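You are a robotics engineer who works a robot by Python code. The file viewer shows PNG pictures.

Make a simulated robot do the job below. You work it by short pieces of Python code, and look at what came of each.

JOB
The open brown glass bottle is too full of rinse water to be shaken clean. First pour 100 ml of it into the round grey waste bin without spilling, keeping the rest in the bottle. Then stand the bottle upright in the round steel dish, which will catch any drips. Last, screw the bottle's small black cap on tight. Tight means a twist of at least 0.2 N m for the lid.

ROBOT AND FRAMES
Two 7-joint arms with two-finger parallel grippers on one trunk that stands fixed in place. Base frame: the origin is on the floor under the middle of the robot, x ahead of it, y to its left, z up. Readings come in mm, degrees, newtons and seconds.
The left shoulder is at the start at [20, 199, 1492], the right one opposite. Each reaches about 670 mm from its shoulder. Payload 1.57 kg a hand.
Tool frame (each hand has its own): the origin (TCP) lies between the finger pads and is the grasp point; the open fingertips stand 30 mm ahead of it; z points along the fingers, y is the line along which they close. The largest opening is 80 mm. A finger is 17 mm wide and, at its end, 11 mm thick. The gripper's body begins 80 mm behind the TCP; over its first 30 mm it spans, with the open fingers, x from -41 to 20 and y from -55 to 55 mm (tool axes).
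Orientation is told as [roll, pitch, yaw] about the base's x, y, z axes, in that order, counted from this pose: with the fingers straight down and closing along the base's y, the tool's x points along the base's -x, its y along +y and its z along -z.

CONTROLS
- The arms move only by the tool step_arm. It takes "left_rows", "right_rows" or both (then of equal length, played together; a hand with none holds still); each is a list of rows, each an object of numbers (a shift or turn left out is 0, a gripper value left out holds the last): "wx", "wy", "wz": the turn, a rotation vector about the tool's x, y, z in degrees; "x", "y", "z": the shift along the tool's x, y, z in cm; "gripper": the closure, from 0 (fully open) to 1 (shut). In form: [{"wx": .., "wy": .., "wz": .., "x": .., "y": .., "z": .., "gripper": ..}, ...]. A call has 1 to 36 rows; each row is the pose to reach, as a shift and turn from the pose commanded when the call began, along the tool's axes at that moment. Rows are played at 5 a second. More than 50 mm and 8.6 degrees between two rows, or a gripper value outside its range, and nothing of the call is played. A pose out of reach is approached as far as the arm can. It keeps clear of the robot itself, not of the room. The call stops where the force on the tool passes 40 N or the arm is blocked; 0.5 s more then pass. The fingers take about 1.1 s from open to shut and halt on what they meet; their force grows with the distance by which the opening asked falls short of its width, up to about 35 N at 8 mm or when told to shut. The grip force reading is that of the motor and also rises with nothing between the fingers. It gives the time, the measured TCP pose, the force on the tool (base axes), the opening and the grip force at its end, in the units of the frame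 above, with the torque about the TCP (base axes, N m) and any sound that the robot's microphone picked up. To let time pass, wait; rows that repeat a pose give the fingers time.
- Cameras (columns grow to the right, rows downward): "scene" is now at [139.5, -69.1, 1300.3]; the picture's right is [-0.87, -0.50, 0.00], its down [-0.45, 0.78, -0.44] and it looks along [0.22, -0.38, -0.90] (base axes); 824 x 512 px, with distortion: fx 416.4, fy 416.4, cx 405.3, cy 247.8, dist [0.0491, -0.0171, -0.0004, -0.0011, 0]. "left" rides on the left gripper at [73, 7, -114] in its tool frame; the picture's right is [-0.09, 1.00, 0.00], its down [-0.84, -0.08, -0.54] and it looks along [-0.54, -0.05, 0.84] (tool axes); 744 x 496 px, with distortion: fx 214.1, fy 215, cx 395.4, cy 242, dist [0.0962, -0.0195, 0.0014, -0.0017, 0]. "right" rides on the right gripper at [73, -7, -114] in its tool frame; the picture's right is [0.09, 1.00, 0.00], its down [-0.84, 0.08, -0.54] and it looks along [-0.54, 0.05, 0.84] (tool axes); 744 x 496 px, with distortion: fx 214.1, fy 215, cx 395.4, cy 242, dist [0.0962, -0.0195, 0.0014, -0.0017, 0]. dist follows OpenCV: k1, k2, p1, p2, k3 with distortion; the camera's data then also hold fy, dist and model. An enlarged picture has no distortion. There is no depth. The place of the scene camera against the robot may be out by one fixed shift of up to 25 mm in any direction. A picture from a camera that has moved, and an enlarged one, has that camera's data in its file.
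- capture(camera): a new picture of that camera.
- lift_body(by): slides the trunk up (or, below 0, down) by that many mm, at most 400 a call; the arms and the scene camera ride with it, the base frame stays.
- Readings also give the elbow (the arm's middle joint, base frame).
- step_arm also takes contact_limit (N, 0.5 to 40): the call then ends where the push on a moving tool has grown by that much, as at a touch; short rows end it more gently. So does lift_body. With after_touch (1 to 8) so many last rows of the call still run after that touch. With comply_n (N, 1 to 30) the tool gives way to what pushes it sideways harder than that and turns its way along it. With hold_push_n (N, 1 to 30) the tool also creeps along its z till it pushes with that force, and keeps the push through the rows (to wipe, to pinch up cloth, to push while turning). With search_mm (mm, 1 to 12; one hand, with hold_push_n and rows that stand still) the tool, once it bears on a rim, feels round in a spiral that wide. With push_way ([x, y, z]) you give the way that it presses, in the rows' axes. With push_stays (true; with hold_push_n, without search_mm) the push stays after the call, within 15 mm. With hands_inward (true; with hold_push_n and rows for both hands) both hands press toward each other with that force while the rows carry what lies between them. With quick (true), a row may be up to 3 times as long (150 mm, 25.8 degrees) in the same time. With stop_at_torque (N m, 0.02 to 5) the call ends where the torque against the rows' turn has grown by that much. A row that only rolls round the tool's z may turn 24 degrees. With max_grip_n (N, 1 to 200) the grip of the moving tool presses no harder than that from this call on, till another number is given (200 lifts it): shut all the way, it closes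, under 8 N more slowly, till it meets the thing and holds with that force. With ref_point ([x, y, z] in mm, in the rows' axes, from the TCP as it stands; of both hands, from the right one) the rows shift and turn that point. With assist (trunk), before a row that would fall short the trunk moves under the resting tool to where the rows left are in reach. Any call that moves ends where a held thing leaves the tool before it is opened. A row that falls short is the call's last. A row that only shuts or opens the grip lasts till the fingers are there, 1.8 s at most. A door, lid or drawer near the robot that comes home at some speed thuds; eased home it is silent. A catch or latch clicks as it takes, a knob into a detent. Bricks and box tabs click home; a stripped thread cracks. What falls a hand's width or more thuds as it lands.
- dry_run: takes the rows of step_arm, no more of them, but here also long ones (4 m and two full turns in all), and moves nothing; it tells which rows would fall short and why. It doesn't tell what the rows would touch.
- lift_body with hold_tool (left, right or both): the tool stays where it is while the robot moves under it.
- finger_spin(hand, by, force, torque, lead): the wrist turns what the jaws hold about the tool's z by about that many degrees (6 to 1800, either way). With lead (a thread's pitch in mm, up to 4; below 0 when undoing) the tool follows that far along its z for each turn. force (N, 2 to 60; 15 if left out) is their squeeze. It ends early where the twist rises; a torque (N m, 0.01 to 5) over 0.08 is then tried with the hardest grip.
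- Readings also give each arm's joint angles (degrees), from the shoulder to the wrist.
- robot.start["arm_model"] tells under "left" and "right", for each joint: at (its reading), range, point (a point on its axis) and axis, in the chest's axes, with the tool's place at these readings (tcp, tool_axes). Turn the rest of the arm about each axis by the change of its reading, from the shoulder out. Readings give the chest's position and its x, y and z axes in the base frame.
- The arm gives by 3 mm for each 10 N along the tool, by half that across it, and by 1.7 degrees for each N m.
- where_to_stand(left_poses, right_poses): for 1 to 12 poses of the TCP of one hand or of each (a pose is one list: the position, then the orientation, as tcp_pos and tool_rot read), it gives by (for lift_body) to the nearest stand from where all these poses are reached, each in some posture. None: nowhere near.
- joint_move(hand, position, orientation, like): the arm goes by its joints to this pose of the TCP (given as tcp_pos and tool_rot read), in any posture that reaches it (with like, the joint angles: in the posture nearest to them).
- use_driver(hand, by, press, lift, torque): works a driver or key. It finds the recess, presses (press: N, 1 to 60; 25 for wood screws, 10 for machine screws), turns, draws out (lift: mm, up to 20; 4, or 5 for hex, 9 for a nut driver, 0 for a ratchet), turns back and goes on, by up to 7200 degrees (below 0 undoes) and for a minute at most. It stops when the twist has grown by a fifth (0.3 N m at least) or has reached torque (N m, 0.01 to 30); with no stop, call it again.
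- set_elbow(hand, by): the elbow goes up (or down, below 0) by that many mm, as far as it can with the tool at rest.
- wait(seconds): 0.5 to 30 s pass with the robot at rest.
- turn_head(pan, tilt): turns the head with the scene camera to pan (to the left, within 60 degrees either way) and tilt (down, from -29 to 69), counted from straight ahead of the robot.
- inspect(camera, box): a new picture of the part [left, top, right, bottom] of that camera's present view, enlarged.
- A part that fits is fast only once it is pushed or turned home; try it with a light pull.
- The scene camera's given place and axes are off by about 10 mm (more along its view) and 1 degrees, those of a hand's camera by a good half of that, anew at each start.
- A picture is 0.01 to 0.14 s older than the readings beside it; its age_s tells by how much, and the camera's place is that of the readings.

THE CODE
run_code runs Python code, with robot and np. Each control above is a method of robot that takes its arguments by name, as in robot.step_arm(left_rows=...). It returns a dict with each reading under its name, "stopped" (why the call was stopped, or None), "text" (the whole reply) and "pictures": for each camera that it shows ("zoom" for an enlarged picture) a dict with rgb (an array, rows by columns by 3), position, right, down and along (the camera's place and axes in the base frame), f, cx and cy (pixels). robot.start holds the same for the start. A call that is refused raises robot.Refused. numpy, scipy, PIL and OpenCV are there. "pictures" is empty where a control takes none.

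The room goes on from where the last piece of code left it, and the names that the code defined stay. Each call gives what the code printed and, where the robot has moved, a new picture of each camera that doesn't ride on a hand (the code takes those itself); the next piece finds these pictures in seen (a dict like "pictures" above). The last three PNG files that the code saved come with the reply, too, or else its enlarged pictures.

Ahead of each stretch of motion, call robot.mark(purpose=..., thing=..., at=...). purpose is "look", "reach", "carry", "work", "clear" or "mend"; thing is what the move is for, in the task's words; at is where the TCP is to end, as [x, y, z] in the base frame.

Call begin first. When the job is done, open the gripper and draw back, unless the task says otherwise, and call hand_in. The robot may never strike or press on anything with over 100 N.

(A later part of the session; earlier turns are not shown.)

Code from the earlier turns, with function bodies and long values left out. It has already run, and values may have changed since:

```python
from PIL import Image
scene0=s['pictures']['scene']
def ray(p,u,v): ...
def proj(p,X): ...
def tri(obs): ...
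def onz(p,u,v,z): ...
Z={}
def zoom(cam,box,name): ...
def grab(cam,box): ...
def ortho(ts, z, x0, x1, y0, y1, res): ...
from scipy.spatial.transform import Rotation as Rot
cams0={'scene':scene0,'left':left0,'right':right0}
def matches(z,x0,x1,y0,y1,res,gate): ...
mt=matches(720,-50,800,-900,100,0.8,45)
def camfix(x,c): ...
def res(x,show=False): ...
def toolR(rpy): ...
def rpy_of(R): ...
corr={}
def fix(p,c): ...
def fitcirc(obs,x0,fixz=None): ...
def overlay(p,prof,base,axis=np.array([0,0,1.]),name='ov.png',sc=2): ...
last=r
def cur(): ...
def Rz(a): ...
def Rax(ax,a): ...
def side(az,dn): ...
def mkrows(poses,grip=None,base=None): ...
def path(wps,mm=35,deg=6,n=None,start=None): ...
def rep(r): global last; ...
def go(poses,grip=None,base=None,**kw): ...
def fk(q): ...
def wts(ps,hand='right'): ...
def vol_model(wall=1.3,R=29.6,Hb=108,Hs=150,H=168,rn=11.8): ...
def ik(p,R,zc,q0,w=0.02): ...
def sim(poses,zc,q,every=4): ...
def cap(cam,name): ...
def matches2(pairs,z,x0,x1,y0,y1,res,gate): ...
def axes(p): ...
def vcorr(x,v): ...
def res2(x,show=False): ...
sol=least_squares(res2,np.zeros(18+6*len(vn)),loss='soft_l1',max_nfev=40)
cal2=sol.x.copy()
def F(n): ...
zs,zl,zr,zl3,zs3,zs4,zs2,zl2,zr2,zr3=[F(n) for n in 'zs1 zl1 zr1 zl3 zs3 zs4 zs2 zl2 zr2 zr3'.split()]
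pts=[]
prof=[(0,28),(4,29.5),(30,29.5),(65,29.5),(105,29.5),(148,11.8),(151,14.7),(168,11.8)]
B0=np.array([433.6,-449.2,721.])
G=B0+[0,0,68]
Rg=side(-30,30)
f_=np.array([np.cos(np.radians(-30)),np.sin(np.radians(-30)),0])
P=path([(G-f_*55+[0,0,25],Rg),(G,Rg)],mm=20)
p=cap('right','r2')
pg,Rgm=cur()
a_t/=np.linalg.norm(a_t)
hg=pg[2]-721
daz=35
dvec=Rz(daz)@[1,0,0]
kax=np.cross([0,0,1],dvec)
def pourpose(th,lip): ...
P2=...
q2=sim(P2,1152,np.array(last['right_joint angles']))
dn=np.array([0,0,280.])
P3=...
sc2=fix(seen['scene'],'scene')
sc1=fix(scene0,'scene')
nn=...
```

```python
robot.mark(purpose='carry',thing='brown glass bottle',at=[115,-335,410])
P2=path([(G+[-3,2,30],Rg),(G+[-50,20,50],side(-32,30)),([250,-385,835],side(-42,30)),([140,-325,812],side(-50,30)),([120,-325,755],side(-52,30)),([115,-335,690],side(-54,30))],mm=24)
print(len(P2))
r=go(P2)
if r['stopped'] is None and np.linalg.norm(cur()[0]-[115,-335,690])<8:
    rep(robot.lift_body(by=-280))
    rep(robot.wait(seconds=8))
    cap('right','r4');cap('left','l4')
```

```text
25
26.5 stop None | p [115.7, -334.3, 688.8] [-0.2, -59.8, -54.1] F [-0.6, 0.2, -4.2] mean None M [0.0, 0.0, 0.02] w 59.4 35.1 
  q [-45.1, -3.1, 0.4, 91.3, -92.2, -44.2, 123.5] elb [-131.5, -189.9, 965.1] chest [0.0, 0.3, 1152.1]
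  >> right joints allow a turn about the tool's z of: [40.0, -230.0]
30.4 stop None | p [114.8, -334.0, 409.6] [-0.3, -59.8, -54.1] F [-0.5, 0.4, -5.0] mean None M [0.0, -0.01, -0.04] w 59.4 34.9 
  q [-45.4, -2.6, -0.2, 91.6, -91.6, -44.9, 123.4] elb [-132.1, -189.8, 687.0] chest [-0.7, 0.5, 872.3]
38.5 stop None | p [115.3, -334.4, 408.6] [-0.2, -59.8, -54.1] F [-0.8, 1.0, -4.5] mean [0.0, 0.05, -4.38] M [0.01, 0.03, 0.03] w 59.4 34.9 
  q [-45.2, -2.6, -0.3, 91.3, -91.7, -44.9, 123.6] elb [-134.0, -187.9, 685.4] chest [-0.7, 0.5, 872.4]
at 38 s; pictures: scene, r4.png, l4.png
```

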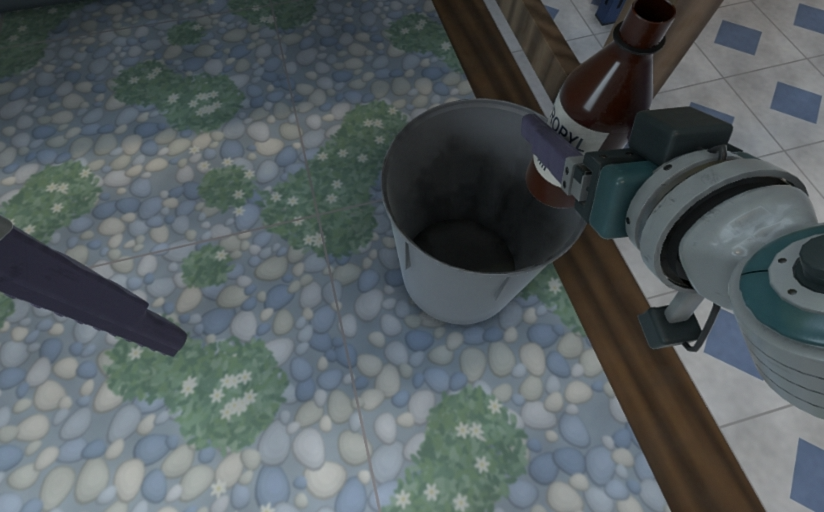

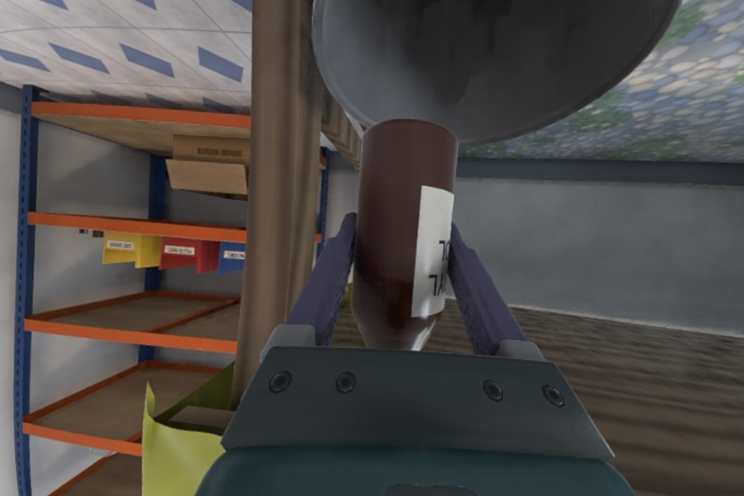

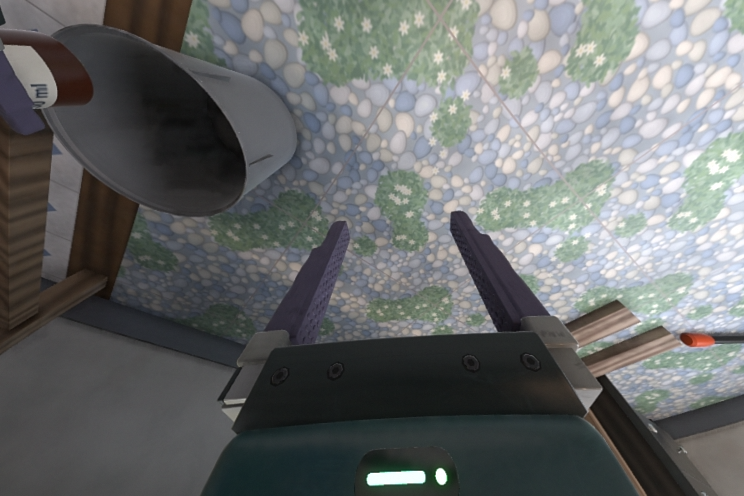

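```python
W0=[(4.38,8)]
sc3=fix(seen['scene'],'scene')
print('bin rim',fitcirc([(sc3,[(382,175),(410,119),(480,98),(520,105),(400,236),(440,264),(490,274),(545,262),(580,235)]),(F('r4'),[(312,20),(325,80),(350,115),(480,142),(560,122),(640,70),(678,10)]),(F('l4'),[(100,25),(170,51),(225,110),(247,175),(230,209),(190,217),(120,194),(70,152)]),(sc2,[(391,270),(460,213),(528,278),(460,340)])],[190,-350,300,115]))
print(tri([(sc3,653,10),(F('r4'),390,407)]))
p=zoom('right',[330,110,480,355],'zr6')
Image.fromarray(np.clip(p['rgb'].astype(float)*2.5,0,255).astype(np.uint8)).save('zr6.png')
p=zoom('scene',[510,0,720,210],'zs6')
Image.fromarray(np.clip(p['rgb'].astype(float)*2,0,255).astype(np.uint8)).save('zs6.png')
p=zoom('scene',[370,90,600,330],'zs7')
```

```text
bin rim (array([ 186.6, -358.2,  267.1,  120.7]), np.float64(7.25))
(array([ 116.3, -332.7,  507.2]), [1.1, 1.1])
zr6 (500, 744, 3) 451.2 352.0 269.0
zs6 (511, 824, 3) 1029.5 -97.1 602.2
zs7 (511, 824, 3) 891.5 242.9 335.2
at 38 s; pictures: zr6.png, zs6.png, zs7.png
```

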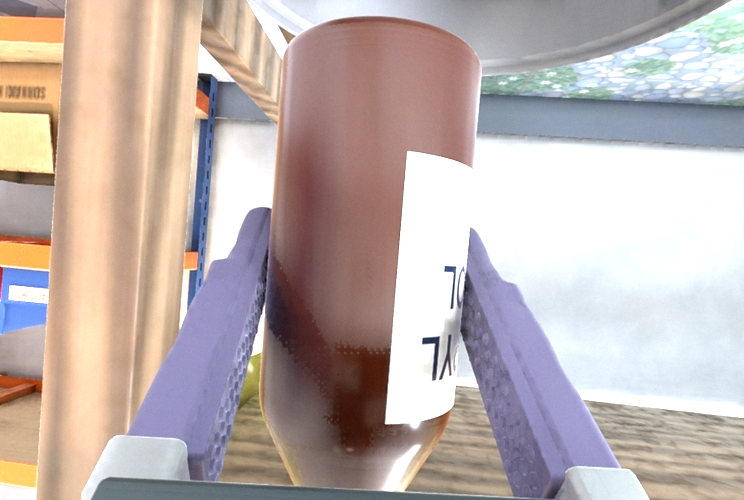

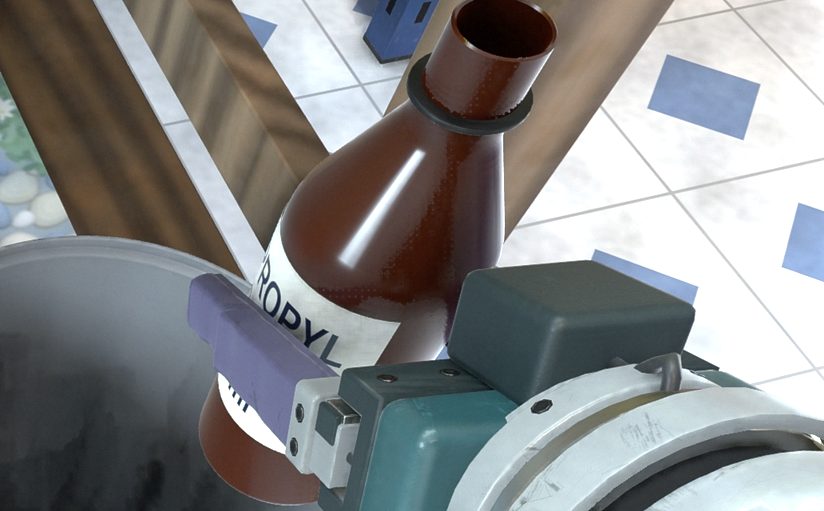

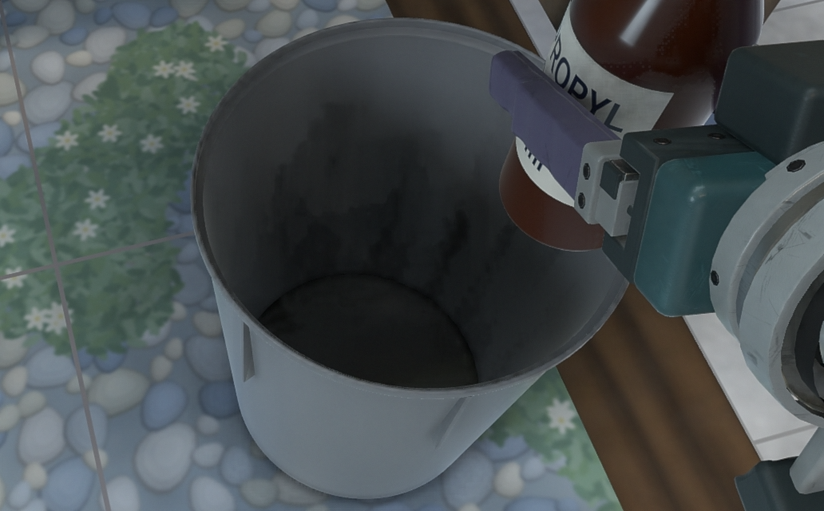

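```python
LIP=np.array([168,-366.])
def PP(th): return pourpose(th,[*LIP,np.interp(th,[40,50,70,85,100],[445,420,370,348,335])])
robot.mark(purpose='work',thing='pour 100 ml from the brown glass bottle into the grey waste bin',at=list(map(float,PP(80)[0])))
P=path([PP(50),PP(57),PP(64)],deg=4.5,mm=25);print(len(P))
go(P);cmd=P[-1];th=64
log=[]
def weigh(T):
    r=robot.wait(seconds=T);global last;last=r
    a=cur()[1]@a_t;w=-r['right_mean force'][2]
    log.append((r['time_s'],th,w,T));print('t',r['time_s'],'cmd',th,'tilt',np.degrees(np.arccos(a[2])).round(2),'F',r['right_mean force'],'out ml',round((4.38-w)/9.81*1000,1))
    for l in r['text'].split('\n'):
        if not l.startswith(('left_','right_','time_s','trunk travel','chest','head')): print('  >>',l)
    return w
weigh(3)
```

```text
20
42.9 stop None | p [91.6, -418.5, 350.4] [-56.3, -11.4, 7.7] F [-1.1, 0.4, -4.9] mean None M [0.0, 0.0, 0.0] w 59.4 34.5 
  q [-29.0, 5.4, 4.6, 67.5, -73.8, -49.7, 54.8] elb [-72.2, -224.1, 651.1] chest [-0.6, 0.6, 872.4]
  >> right joints allow a turn about the tool's z of: [120.0, -240.0]
t 45.9 cmd 64 tilt 63.7 F [-0.12, 0.03, -4.32] out ml 6.1
at 46 s; pictures: scene
```

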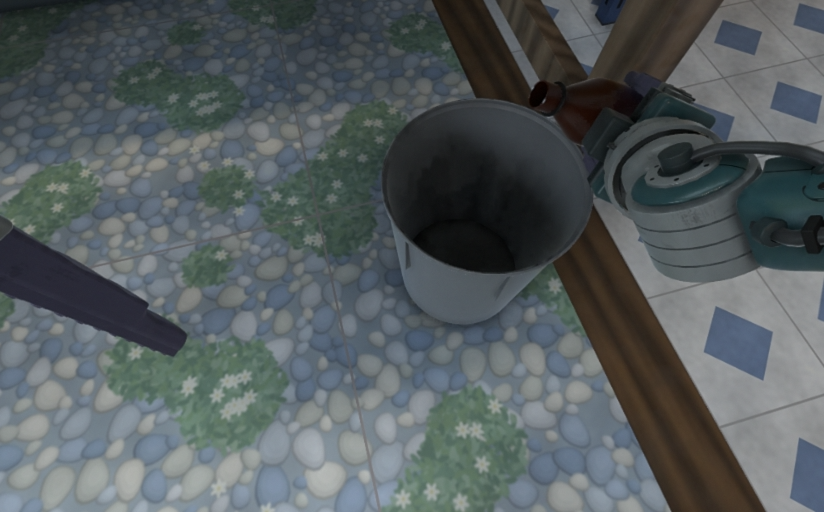

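```python
def tilt(t1,rate=1.0):
    global th,cmd
    n=max(2,int(np.ceil(abs(t1-th)/rate)))
    P=[PP(x) for x in np.linspace(th,t1,n+1)[1:]]
    go(P,base=cmd);cmd=P[-1];th=t1
def mouthpic(): return grab('scene',[400,60,620,290])['rgb'][:,150:680]
im0=mouthpic()
tilt(71);im1=mouthpic();weigh(3);im2=mouthpic()
Image.fromarray(np.clip(np.hstack([im0,im1,im2])*1.6,0,255).astype(np.uint8)).save('m.png')
```

```text
47.6 stop None | p [88.2, -421.3, 346.1] [-59.5, -4.9, 8.1] F [0.5, -0.6, -4.8] mean None M [0.0, -0.03, -0.01] w 59.4 34.8 
  q [-24.3, 4.7, 4.1, 60.2, -76.0, -54.0, 52.1] elb [-53.7, -221.6, 649.4] chest [-0.7, 0.6, 872.4]
  >> right joints allow a turn about the tool's z of: [120.0, -230.0]
t 50.6 cmd 71 tilt 70.92 F [0.05, 0.11, -4.55] out ml -17.3
at 51 s; pictures: scene, m.png
```

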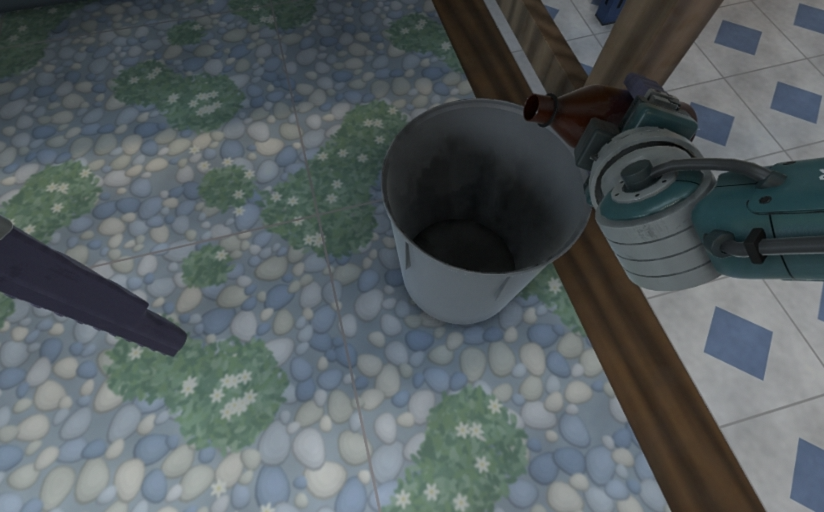

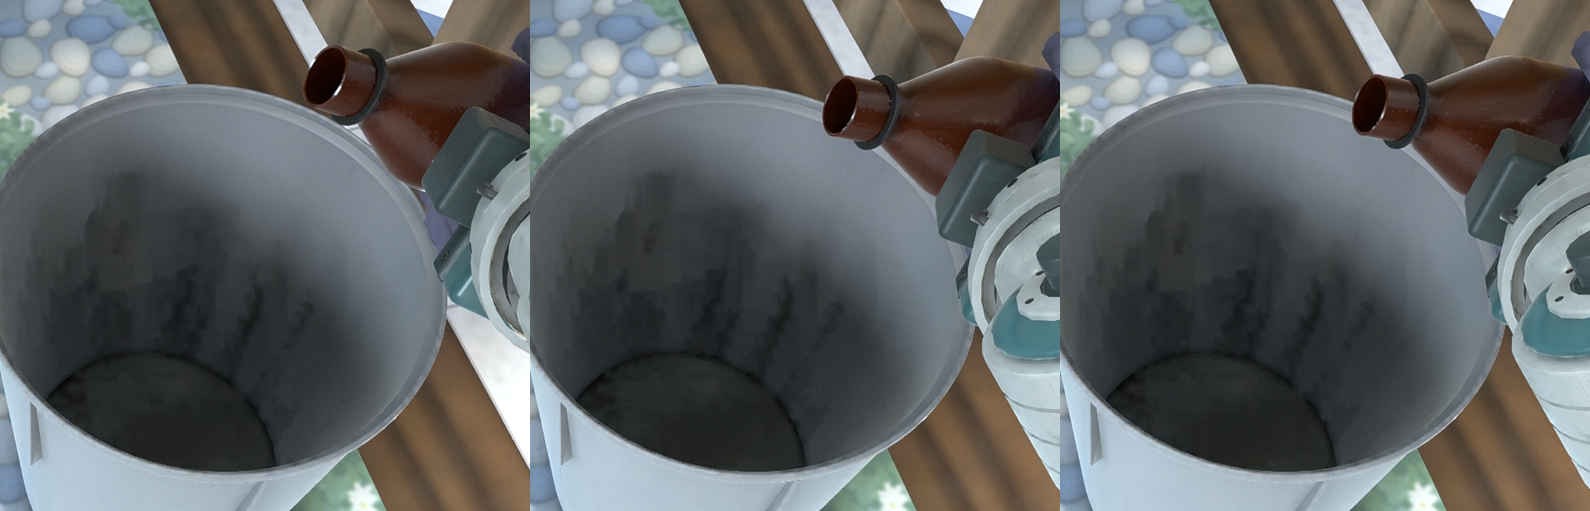

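```python
weigh(30)
W0=(4.38*8+sum(w*T for _,_,w,T in log))/(8+sum(T for *_,T in log));print(W0)
p=zoom('scene',[505,80,575,135],'zs8');Image.fromarray(np.clip(p['rgb']*2.5,0,255).astype(np.uint8)).save('zs8.png')
```

```text
t 80.6 cmd 71 tilt 70.92 F [-0.01, 0.01, -4.41] out ml -3.1
4.407954545454546
zs8 (511, 824, 3) 3905.3 -840.0 1558.2
at 81 s; pictures: scene, zs8.png
```

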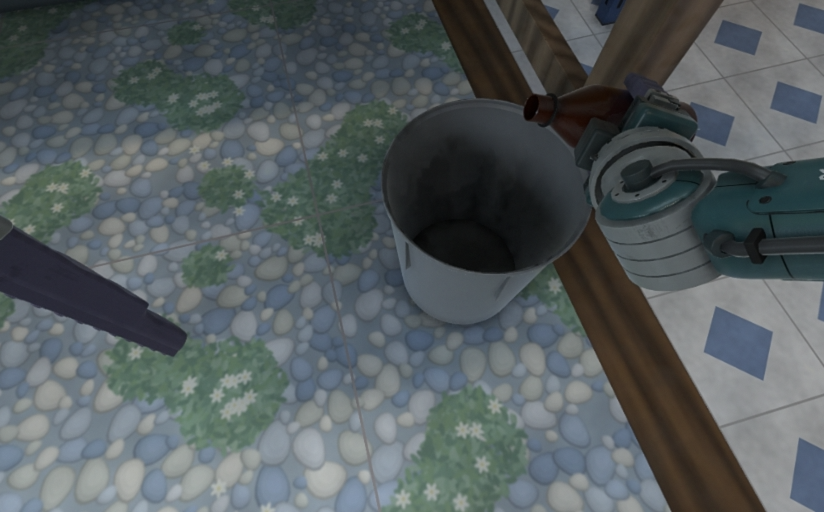

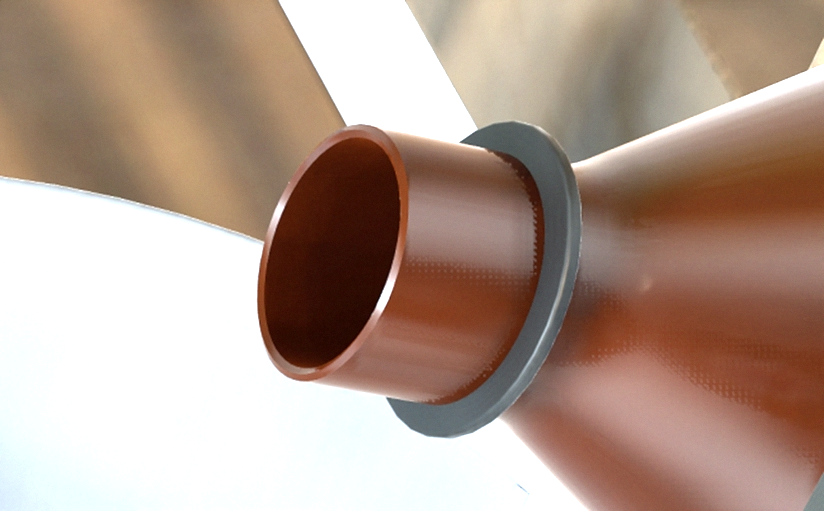

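```python
def weigh(T):
    r=robot.wait(seconds=T);global last;last=r
    a=cur()[1]@a_t;w=-r['right_mean force'][2]
    log.append((r['time_s'],th,w,T));print('t',r['time_s'],'cmd',th,'tilt',np.degrees(np.arccos(a[2])).round(2),'F',r['right_mean force'],'out ml',round((W0-w)/9.81*1000,1))
    for l in r['text'].split('\n'):
        if not l.startswith(('left_','right_','time_s','trunk travel','chest','head')): print('  >>',l)
    return w
def step(t1,T=3,rate=.8):
    tilt(t1,rate);im1=mouthpic();weigh(T);im2=mouthpic()
    im3=grab('scene',[495,85,565,140])['rgb'][:,150:680]
    Image.fromarray(np.clip(np.hstack([im1,im2,im3*1.4])*1.6,0,255).astype(np.uint8)).save('m.png')
step(76)
```

```text
82.2 stop None | p [87.5, -422.1, 346.8] [-61.6, -0.6, 8.1] F [0.2, -0.4, -4.3] mean None M [-0.02, 0.0, 0.0] w 59.4 34.8 
  q [-22.1, 4.1, 4.0, 57.2, -77.0, -57.0, 49.2] elb [-46.1, -220.2, 639.3] chest [-0.6, 0.6, 872.4]
  >> right joints allow a turn about the tool's z of: [120.0, -230.0]
t 85.2 cmd 76 tilt 75.71 F [0.12, -0.07, -4.48] out ml -7.3
at 85 s; pictures: scene, m.png
```

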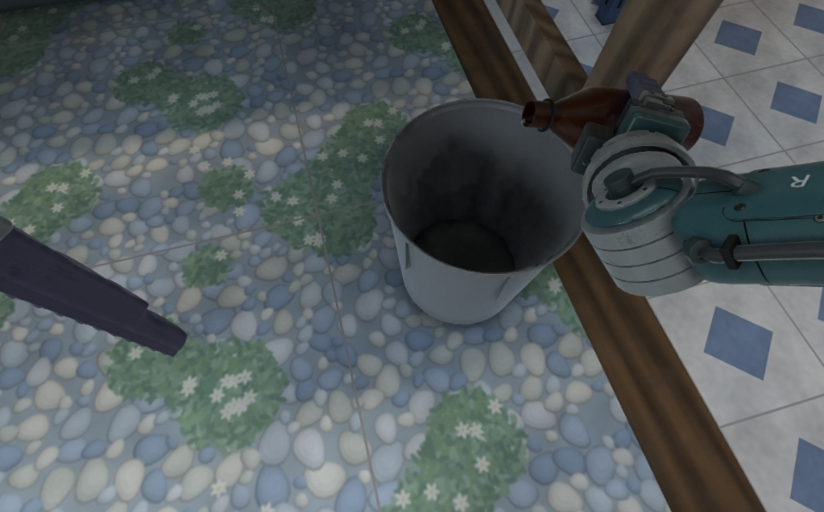

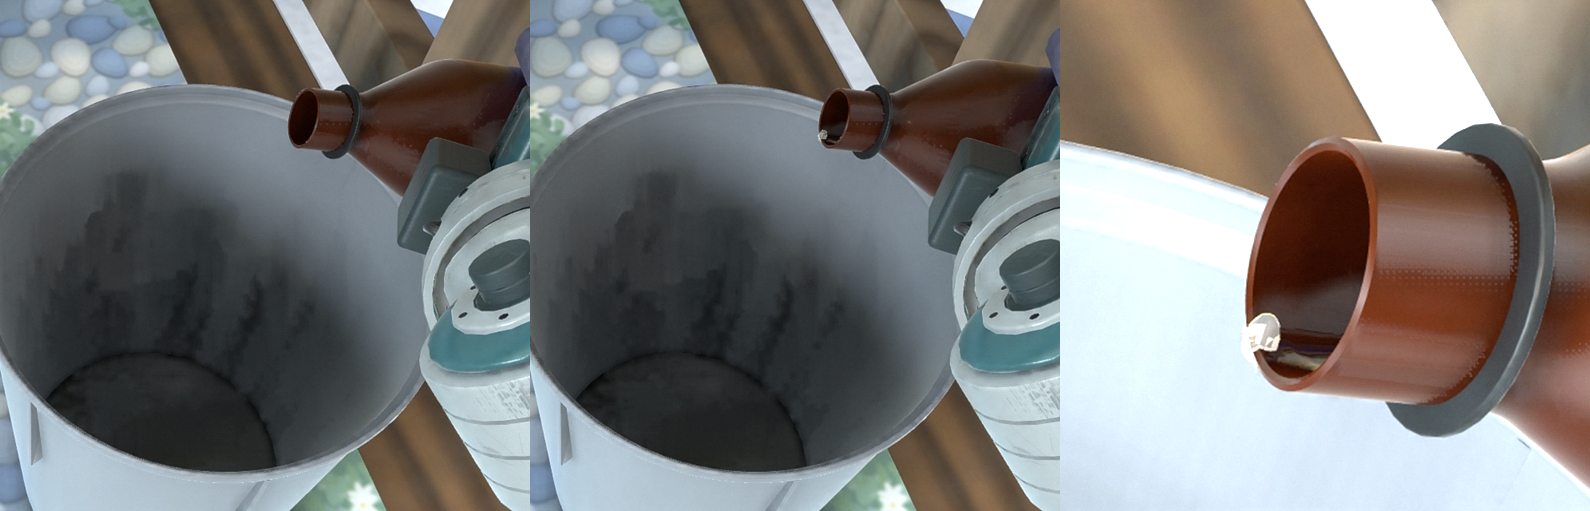

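```python
step(80,4,.5)
```

```text
87.1 stop None | p [87.7, -423.8, 349.6] [-63.9, 3.0, 8.1] F [0.3, -0.5, -4.9] mean None M [0.01, -0.05, -0.01] w 59.4 34.8 
  q [-19.4, 3.7, 3.6, 52.9, -78.7, -59.9, 48.3] elb [-35.4, -213.8, 638.0] chest [-0.6, 0.6, 872.4]
  >> right joints allow a turn about the tool's z of: [120.0, -220.0]
t 91.1 cmd 80 tilt 79.96 F [0.06, 0.14, -4.24] out ml 17.1
at 91 s; pictures: scene, m.png
```

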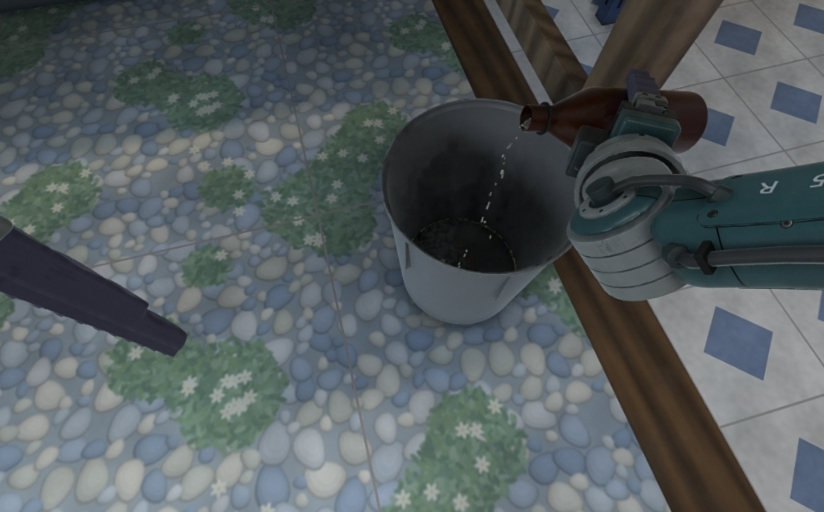

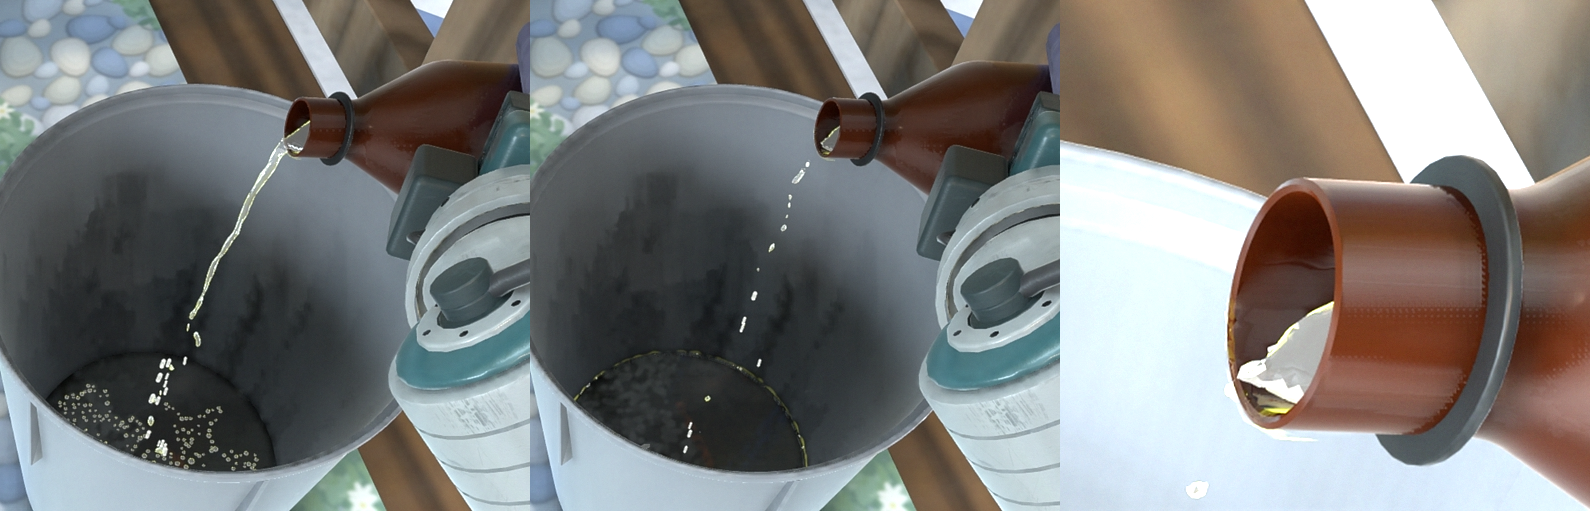

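```python
tilt(83,.5);weigh(5);im1=mouthpic();weigh(12);im2=mouthpic()
Image.fromarray(np.clip(np.hstack([im1,im2])*1.6,0,255).astype(np.uint8)).save('m.png')
```

```text
95.6 stop None | p [85.3, -423.8, 349.9] [-64.9, 5.8, 8.0] F [0.0, -0.3, -3.5] mean None M [0.01, 0.03, -0.02] w 59.4 34.8 
  q [-17.9, 3.4, 3.5, 50.7, -79.1, -61.6, 46.4] elb [-28.8, -211.2, 637.5] chest [-0.8, 0.6, 872.4]
  >> right joints allow a turn about the tool's z of: [120.0, -220.0]
t 100.6 cmd 83 tilt 83.0 F [-0.1, 0.0, -4.08] out ml 33.4
t 112.6 cmd 83 tilt 83.0 F [0.07, 0.01, -3.82] out ml 59.9
at 113 s; pictures: scene, m.png
```

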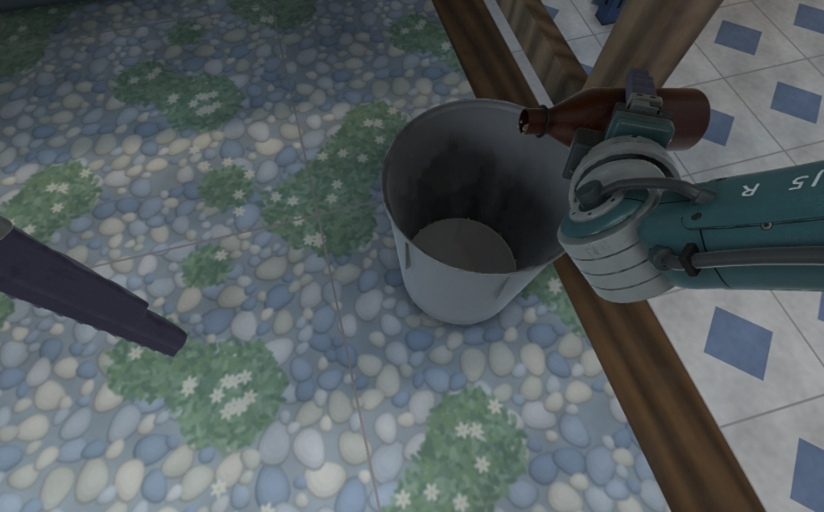

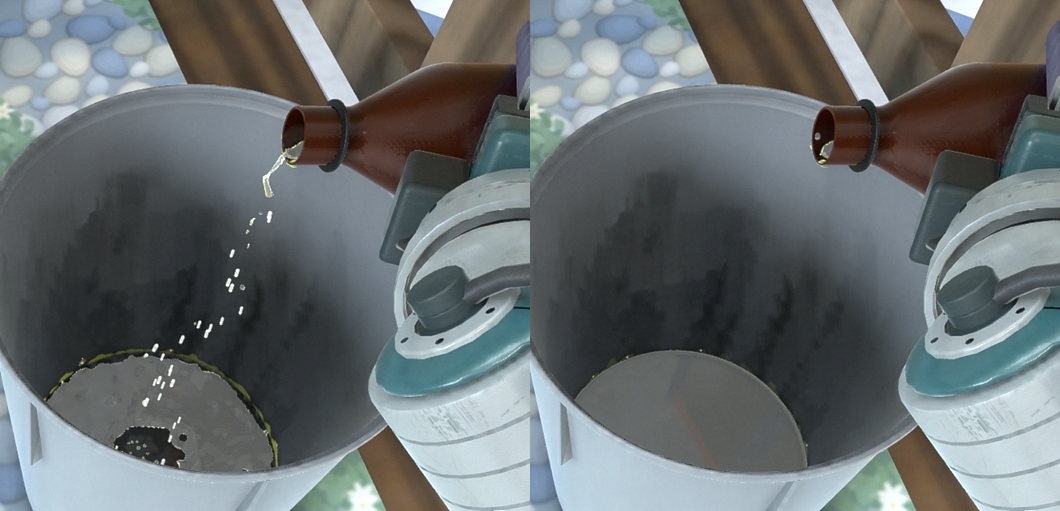

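```python
tilt(85.3,.5);weigh(12);im1=mouthpic();weigh(25);im2=mouthpic()
Image.fromarray(np.clip(np.hstack([im1,im2])*1.6,0,255).astype(np.uint8)).save('m.png')
```

```text
114.1 stop None | p [87.1, -422.6, 349.5] [-66.0, 7.6, 7.9] F [0.3, -0.4, -4.6] mean None M [0.02, -0.03, 0.02] w 59.4 35.0 
  q [-16.1, 3.3, 3.2, 47.7, -80.0, -63.1, 46.3] elb [-20.1, -214.5, 634.6] chest [-0.6, 0.5, 872.4]
  >> right joints allow a turn about the tool's z of: [120.0, -220.0]
t 126.1 cmd 85.3 tilt 85.01 F [0.07, 0.05, -3.6] out ml 82.4
t 151.1 cmd 85.3 tilt 85.01 F [0.01, 0.0, -3.58] out ml 84.4
at 151 s; pictures: scene, m.png
```

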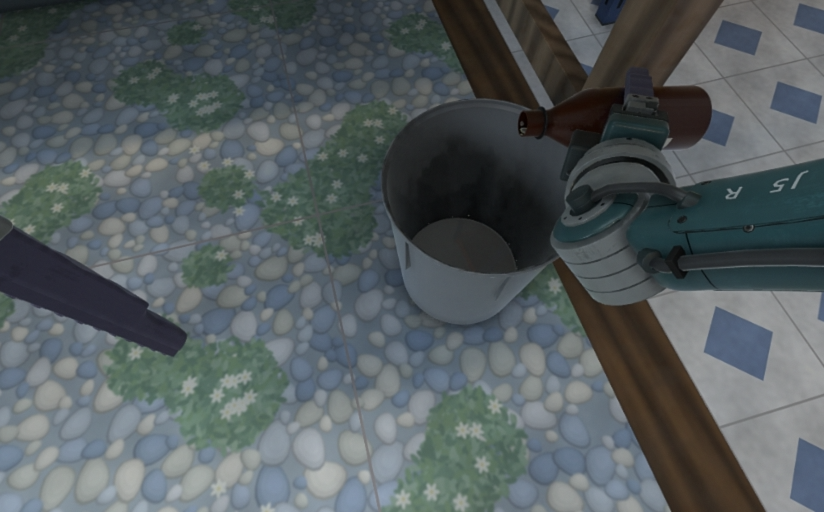

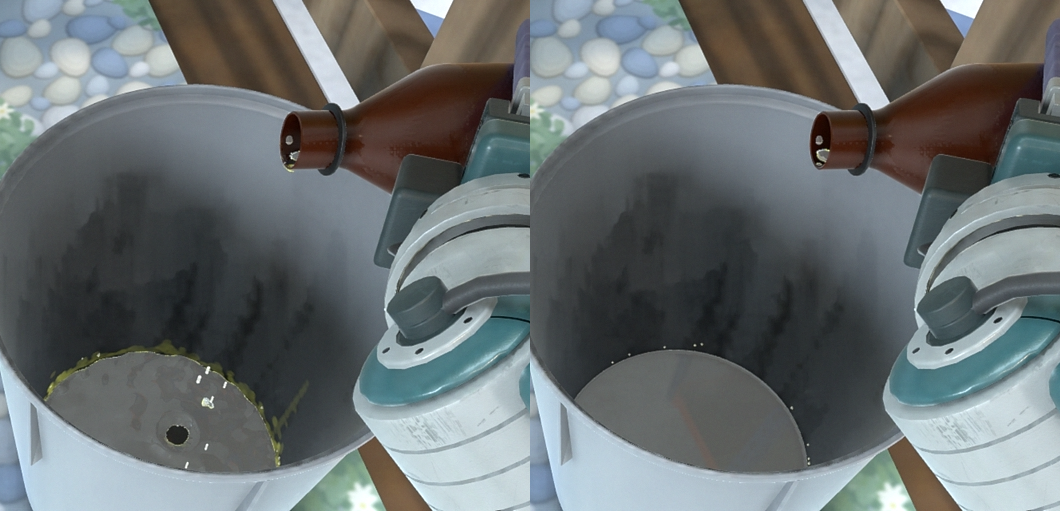

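```python
tilt(86.5,.5);weigh(10);im1=mouthpic();weigh(25);im2=mouthpic()
Image.fromarray(np.clip(np.hstack([im1,im2])*1.6,0,255).astype(np.uint8)).save('m.png')
```

```text
152.2 stop None | p [87.4, -423.5, 352.1] [-66.4, 8.9, 7.8] F [0.1, -0.5, -3.3] mean None M [0.0, -0.03, 0.01] w 59.4 34.7 
  q [-15.5, 3.1, 3.2, 46.9, -80.2, -63.9, 45.4] elb [-21.3, -214.5, 638.1] chest [-0.6, 0.5, 872.4]
  >> right joints allow a turn about the tool's z of: [120.0, -220.0]
t 162.2 cmd 86.5 tilt 86.34 F [-0.09, 0.03, -3.44] out ml 98.7
t 187.2 cmd 86.5 tilt 86.34 F [-0.04, 0.01, -3.39] out ml 103.8
at 187 s; pictures: scene, m.png
```

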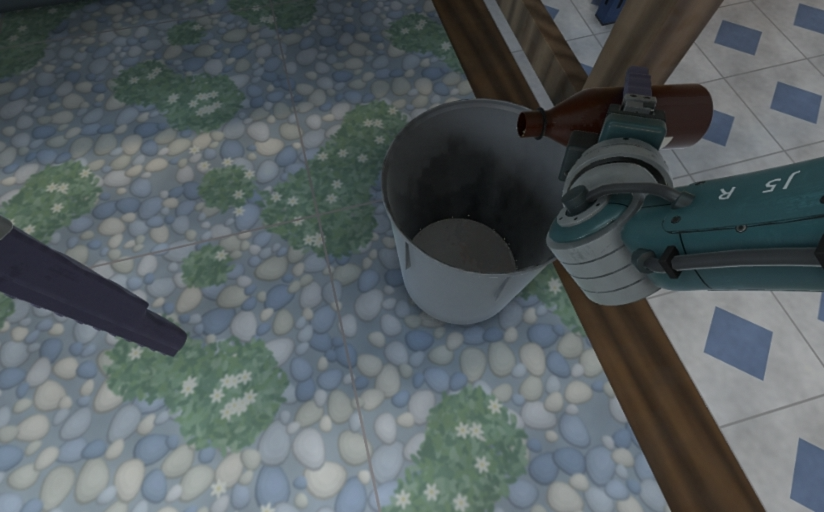

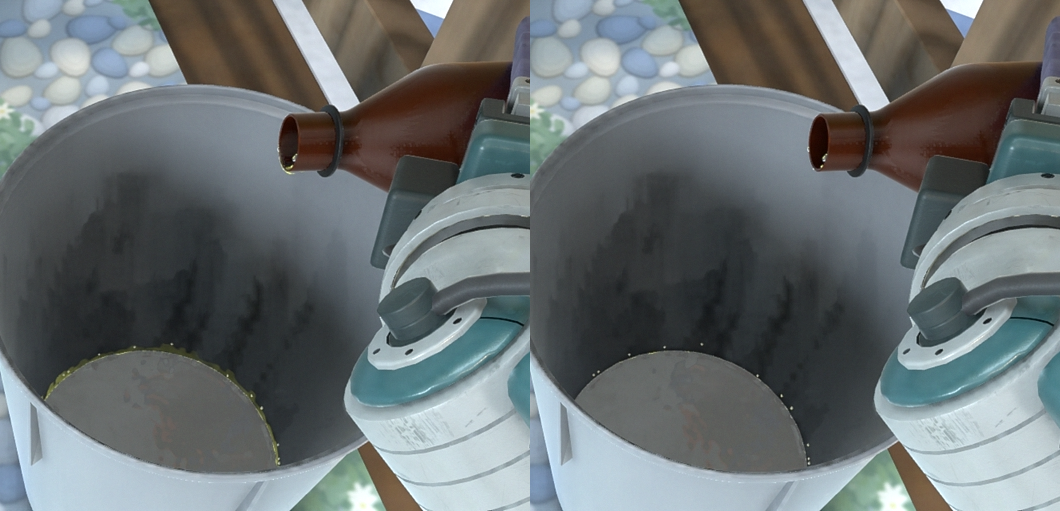

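```python
robot.mark(purpose='carry',thing='brown glass bottle into the round steel dish',at=[228,-538,794])
P=path([PP(78),PP(70),PP(60),PP(50),([118,-340,420],side(-56,30))],deg=4.5,mm=25,start=cmd);print(len(P))
r=go(P,base=cmd);cmd=P[-1]
if r['stopped'] is None and np.linalg.norm(cur()[0]-cmd[0])<6:
    rep(robot.lift_body(by=328))
D=np.array([228,-538.])
Rd=side(-58,30)
P4=path([([121,-345,820],side(-56,30)),([165,-430,862],side(-57,30)),([222,-528,858],Rd),([*D,815],Rd)],mm=22)
print(len(P4));q=sim(P4,1200,np.array(last['right_joint angles']))
print(robot.dry_run(right_rows=mkrows(P4))['text'])
cap('right','r5')
```

```text
26
192.7 stop None | p [118.9, -340.2, 419.6] [-0.4, -60.3, -55.7] F [0.1, 0.0, -3.3] mean None M [-0.01, -0.02, -0.01] w 59.4 34.5 
  q [-45.9, -4.9, 2.4, 95.3, -89.9, -43.5, 119.3] elb [-136.0, -179.5, 689.2] chest [-0.7, 0.4, 872.4]
  >> right joints allow a turn about the tool's z of: [50.0, -290.0]
197.1 stop None | p [118.5, -339.8, 747.0] [0.6, -60.4, -56.5] F [0.0, 0.3, -3.9] mean None M [-0.03, 0.01, 0.0] w 59.4 34.8 
  q [-45.7, -4.7, 2.4, 94.9, -90.1, -43.4, 120.1] elb [-132.4, -178.9, 1018.5] chest [-0.3, -0.0, 1200.6]
20
[ 119. -340.  752.] [-47.  -5.   2.  97. -89. -43. 119.] 0.0 elb [-136. -179. 1018.] wr [  16. -189.  856.]
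[ 121. -345.  818.] [-57.  -7.   3. 120. -75. -43.  99.] 0.0 elb [-164. -173. 1047.] wr [  19. -194.  923.]
[ 150. -402.  857.] [-54.   5.  11. 129. -50. -50.  83.] 0.0 elb [-157. -225. 1039.] wr [  50. -250.  962.]
[ 192. -478.  861.] [-44.  20.  20. 120. -31. -52.  78.] 0.0 elb [-117. -290. 1025.] wr [  94. -325.  966.]
[ 224. -532.  852.] [-35.  29.  21. 105. -23. -48.  77.] 0.0 elb [ -78. -324. 1020.] wr [ 128. -378.  957.]
[ 228. -538.  815.] [-29.  27.  19.  94. -30. -41.  81.] 0.0 elb [ -62. -314. 1005.] wr [ 132. -384.  920.]
every row is in reach
at 197 s; pictures: scene, r5.png
```

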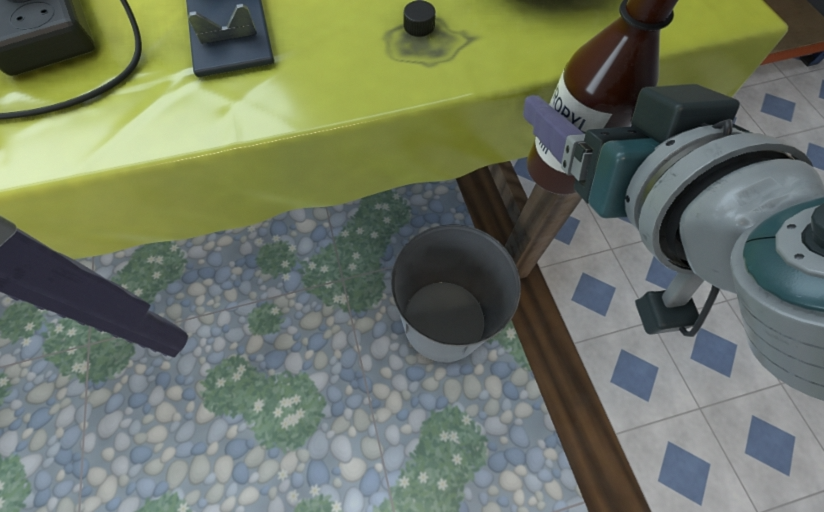

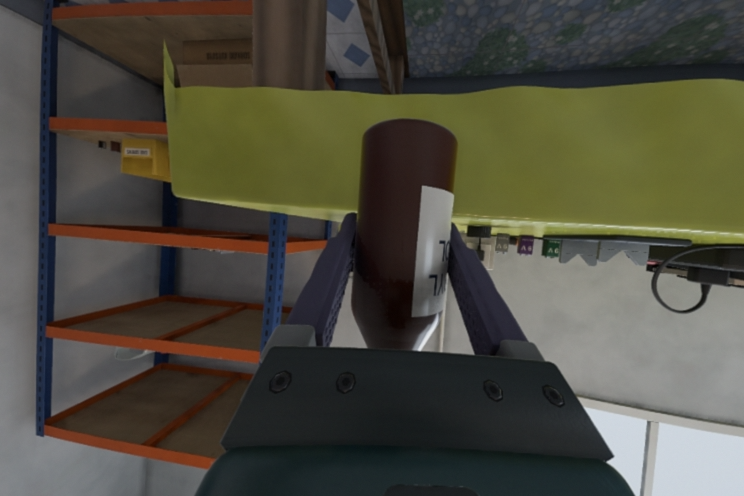

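```python
sc4=fix(seen['scene'],'scene');zoom('scene',[385,0,455,45],'zs9');zoom('right',[455,215,505,250],'zr9')
robot.mark(purpose='look',thing='round steel dish',at=list(map(float,cur()[0])))
rep(robot.turn_head(pan=-60,tilt=22))
robot.mark(purpose='carry',thing='brown glass bottle into the round steel dish',at=[228,-538,794])
r=go(P4);cmd=P4[-1]
cap('right','r6')
```

```text
zs9 (511, 824, 3) 4885.2 240.2 2863.1
zr9 (500, 744, 3) 3095.5 -832.4 386.4
198.6 stop None | p [118.5, -339.8, 747.4] [0.5, -60.3, -56.5] F [0.0, 0.1, -3.7] mean None M [-0.03, 0.02, 0.02] w 59.4 34.3 
  q [-45.8, -4.8, 2.4, 95.1, -90.0, -43.3, 119.9] elb [-134.6, -177.3, 1015.3] chest [-0.4, 0.1, 1200.4]
203.0 stop None | p [226.7, -537.7, 815.3] [-0.2, -60.2, -57.9] F [-1.7, -0.3, -3.6] mean None M [0.01, 0.01, 0.0] w 59.4 34.9 
  q [-28.7, 24.4, 20.8, 93.8, -29.7, -39.6, 77.6] elb [-62.2, -305.7, 998.0] chest [-0.4, 0.4, 1201.8]
  >> right joints allow a turn about the tool's z of: [290.0, -320.0]
at 203 s; pictures: scene, zs9.png, zr9.png, r6.png
```

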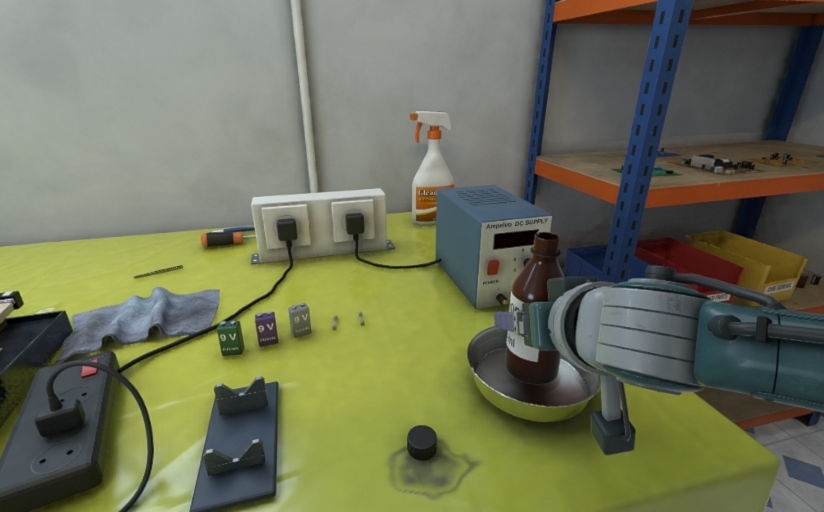

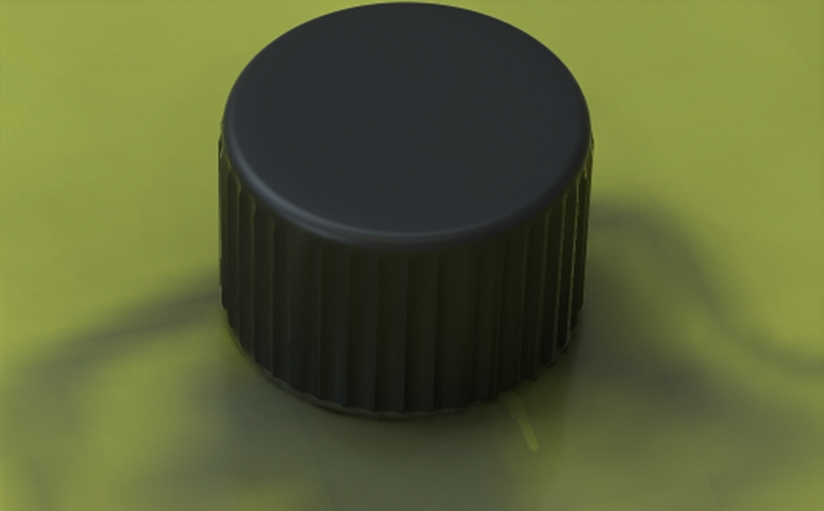

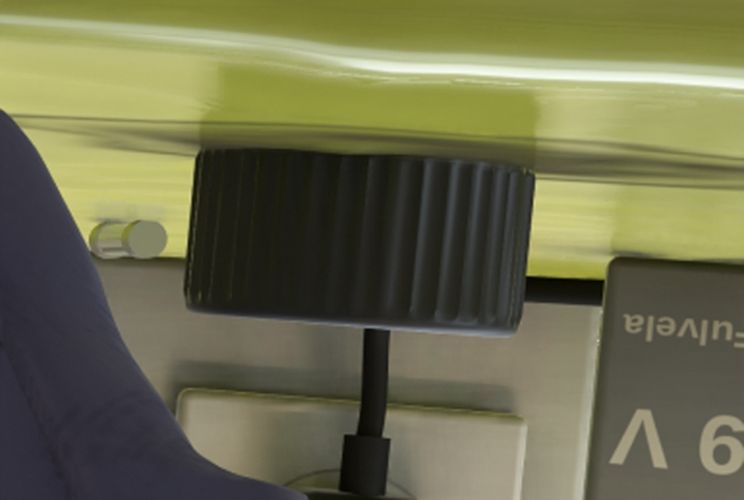

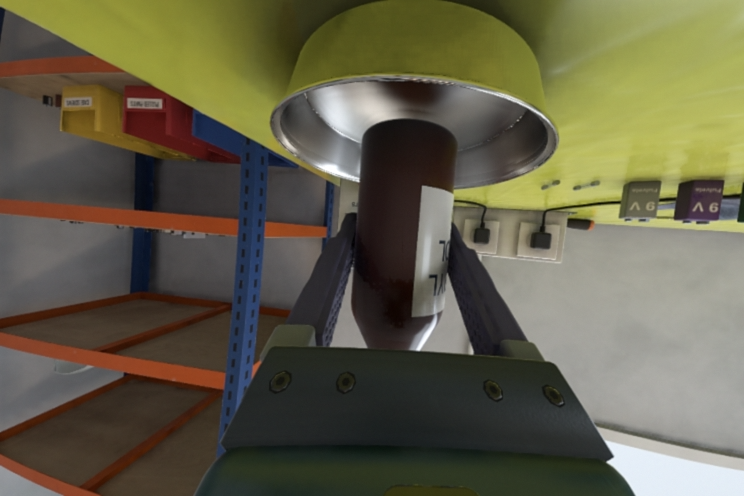

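```python
zs_=[811,807,803,800,798]+list(np.arange(796.8,785,-1.2))
r=go([(np.array([*D,z]),Rd) for z in zs_],base=cmd,contact_limit=3)
cap('right','r7')
```

```text
204.6 stop stopped in row 5 (right hand): the force on the tool changed by as much as was asked; the commanded pose now lies on the row's line, as far along as the tool got | p [228.2, -538.1, 803.7] [-0.4, -60.1, -57.8] F [0.7, -0.7, -3.3] mean None M [0.01, -0.02, 0.0] w 59.4 34.8 
  q [-26.5, 23.0, 20.6, 89.7, -32.7, -36.9, 78.8] elb [-54.8, -297.9, 995.2] chest [-0.4, 0.3, 1201.7]
  >> right joints allow a turn about the tool's z of: [290.0, -320.0]
  >> stopped in row 5 (right hand): the force on the tool changed by as much as was asked; the commanded pose now lies on the row's line, as far along as the tool got
at 205 s; pictures: scene, r7.png
```

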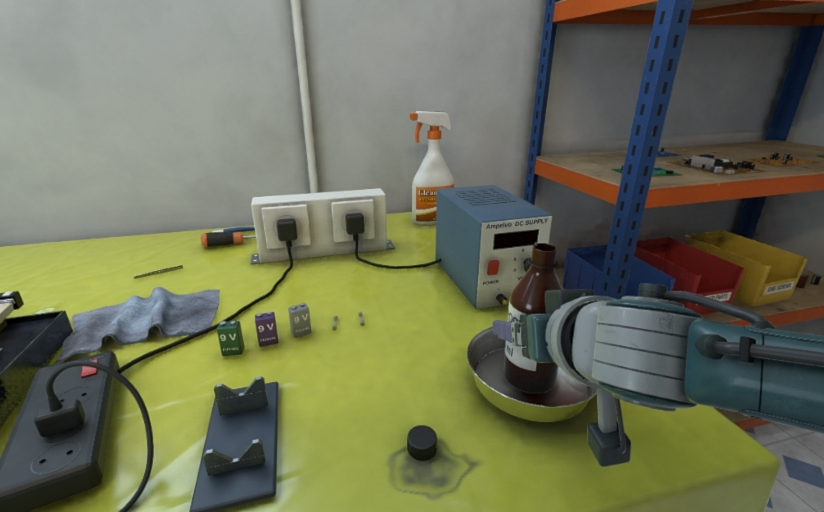

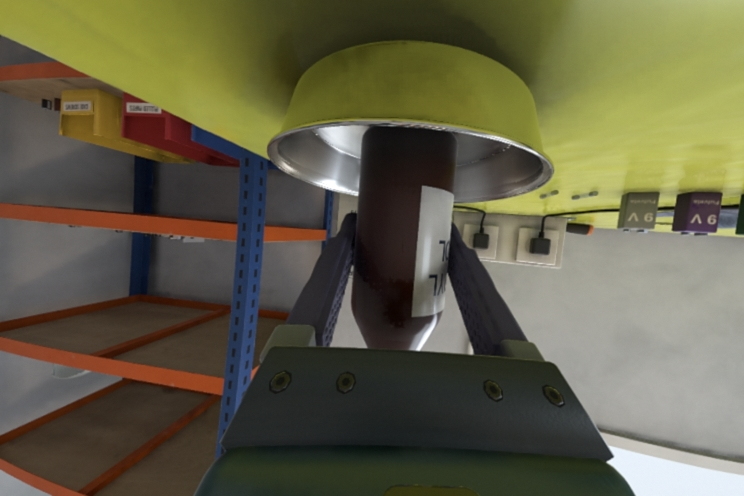

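```python
r=go([(np.array([*D,z]),Rd) for z in np.arange(802.4,785,-1.2)],base=(cur()[0],Rd),contact_limit=5)
cap('right','r7')
```

```text
205.8 stop stopped in row 3 (right hand): the force on the tool changed by as much as was asked; the commanded pose now lies on the row's line, as far along as the tool got | p [228.3, -538.0, 803.7] [-0.3, -60.1, -57.8] F [0.7, 0.1, -3.9] mean None M [0.02, -0.03, 0.01] w 59.4 34.9 
  q [-26.5, 22.9, 20.7, 89.8, -32.6, -36.9, 78.7] elb [-54.8, -297.9, 995.2] chest [-0.4, 0.3, 1201.7]
  >> right joints allow a turn about the tool's z of: [290.0, -320.0]
  >> stopped in row 3 (right hand): the force on the tool changed by as much as was asked; the commanded pose now lies on the row's line, as far along as the tool got
at 206 s; pictures: scene, r7.png
```

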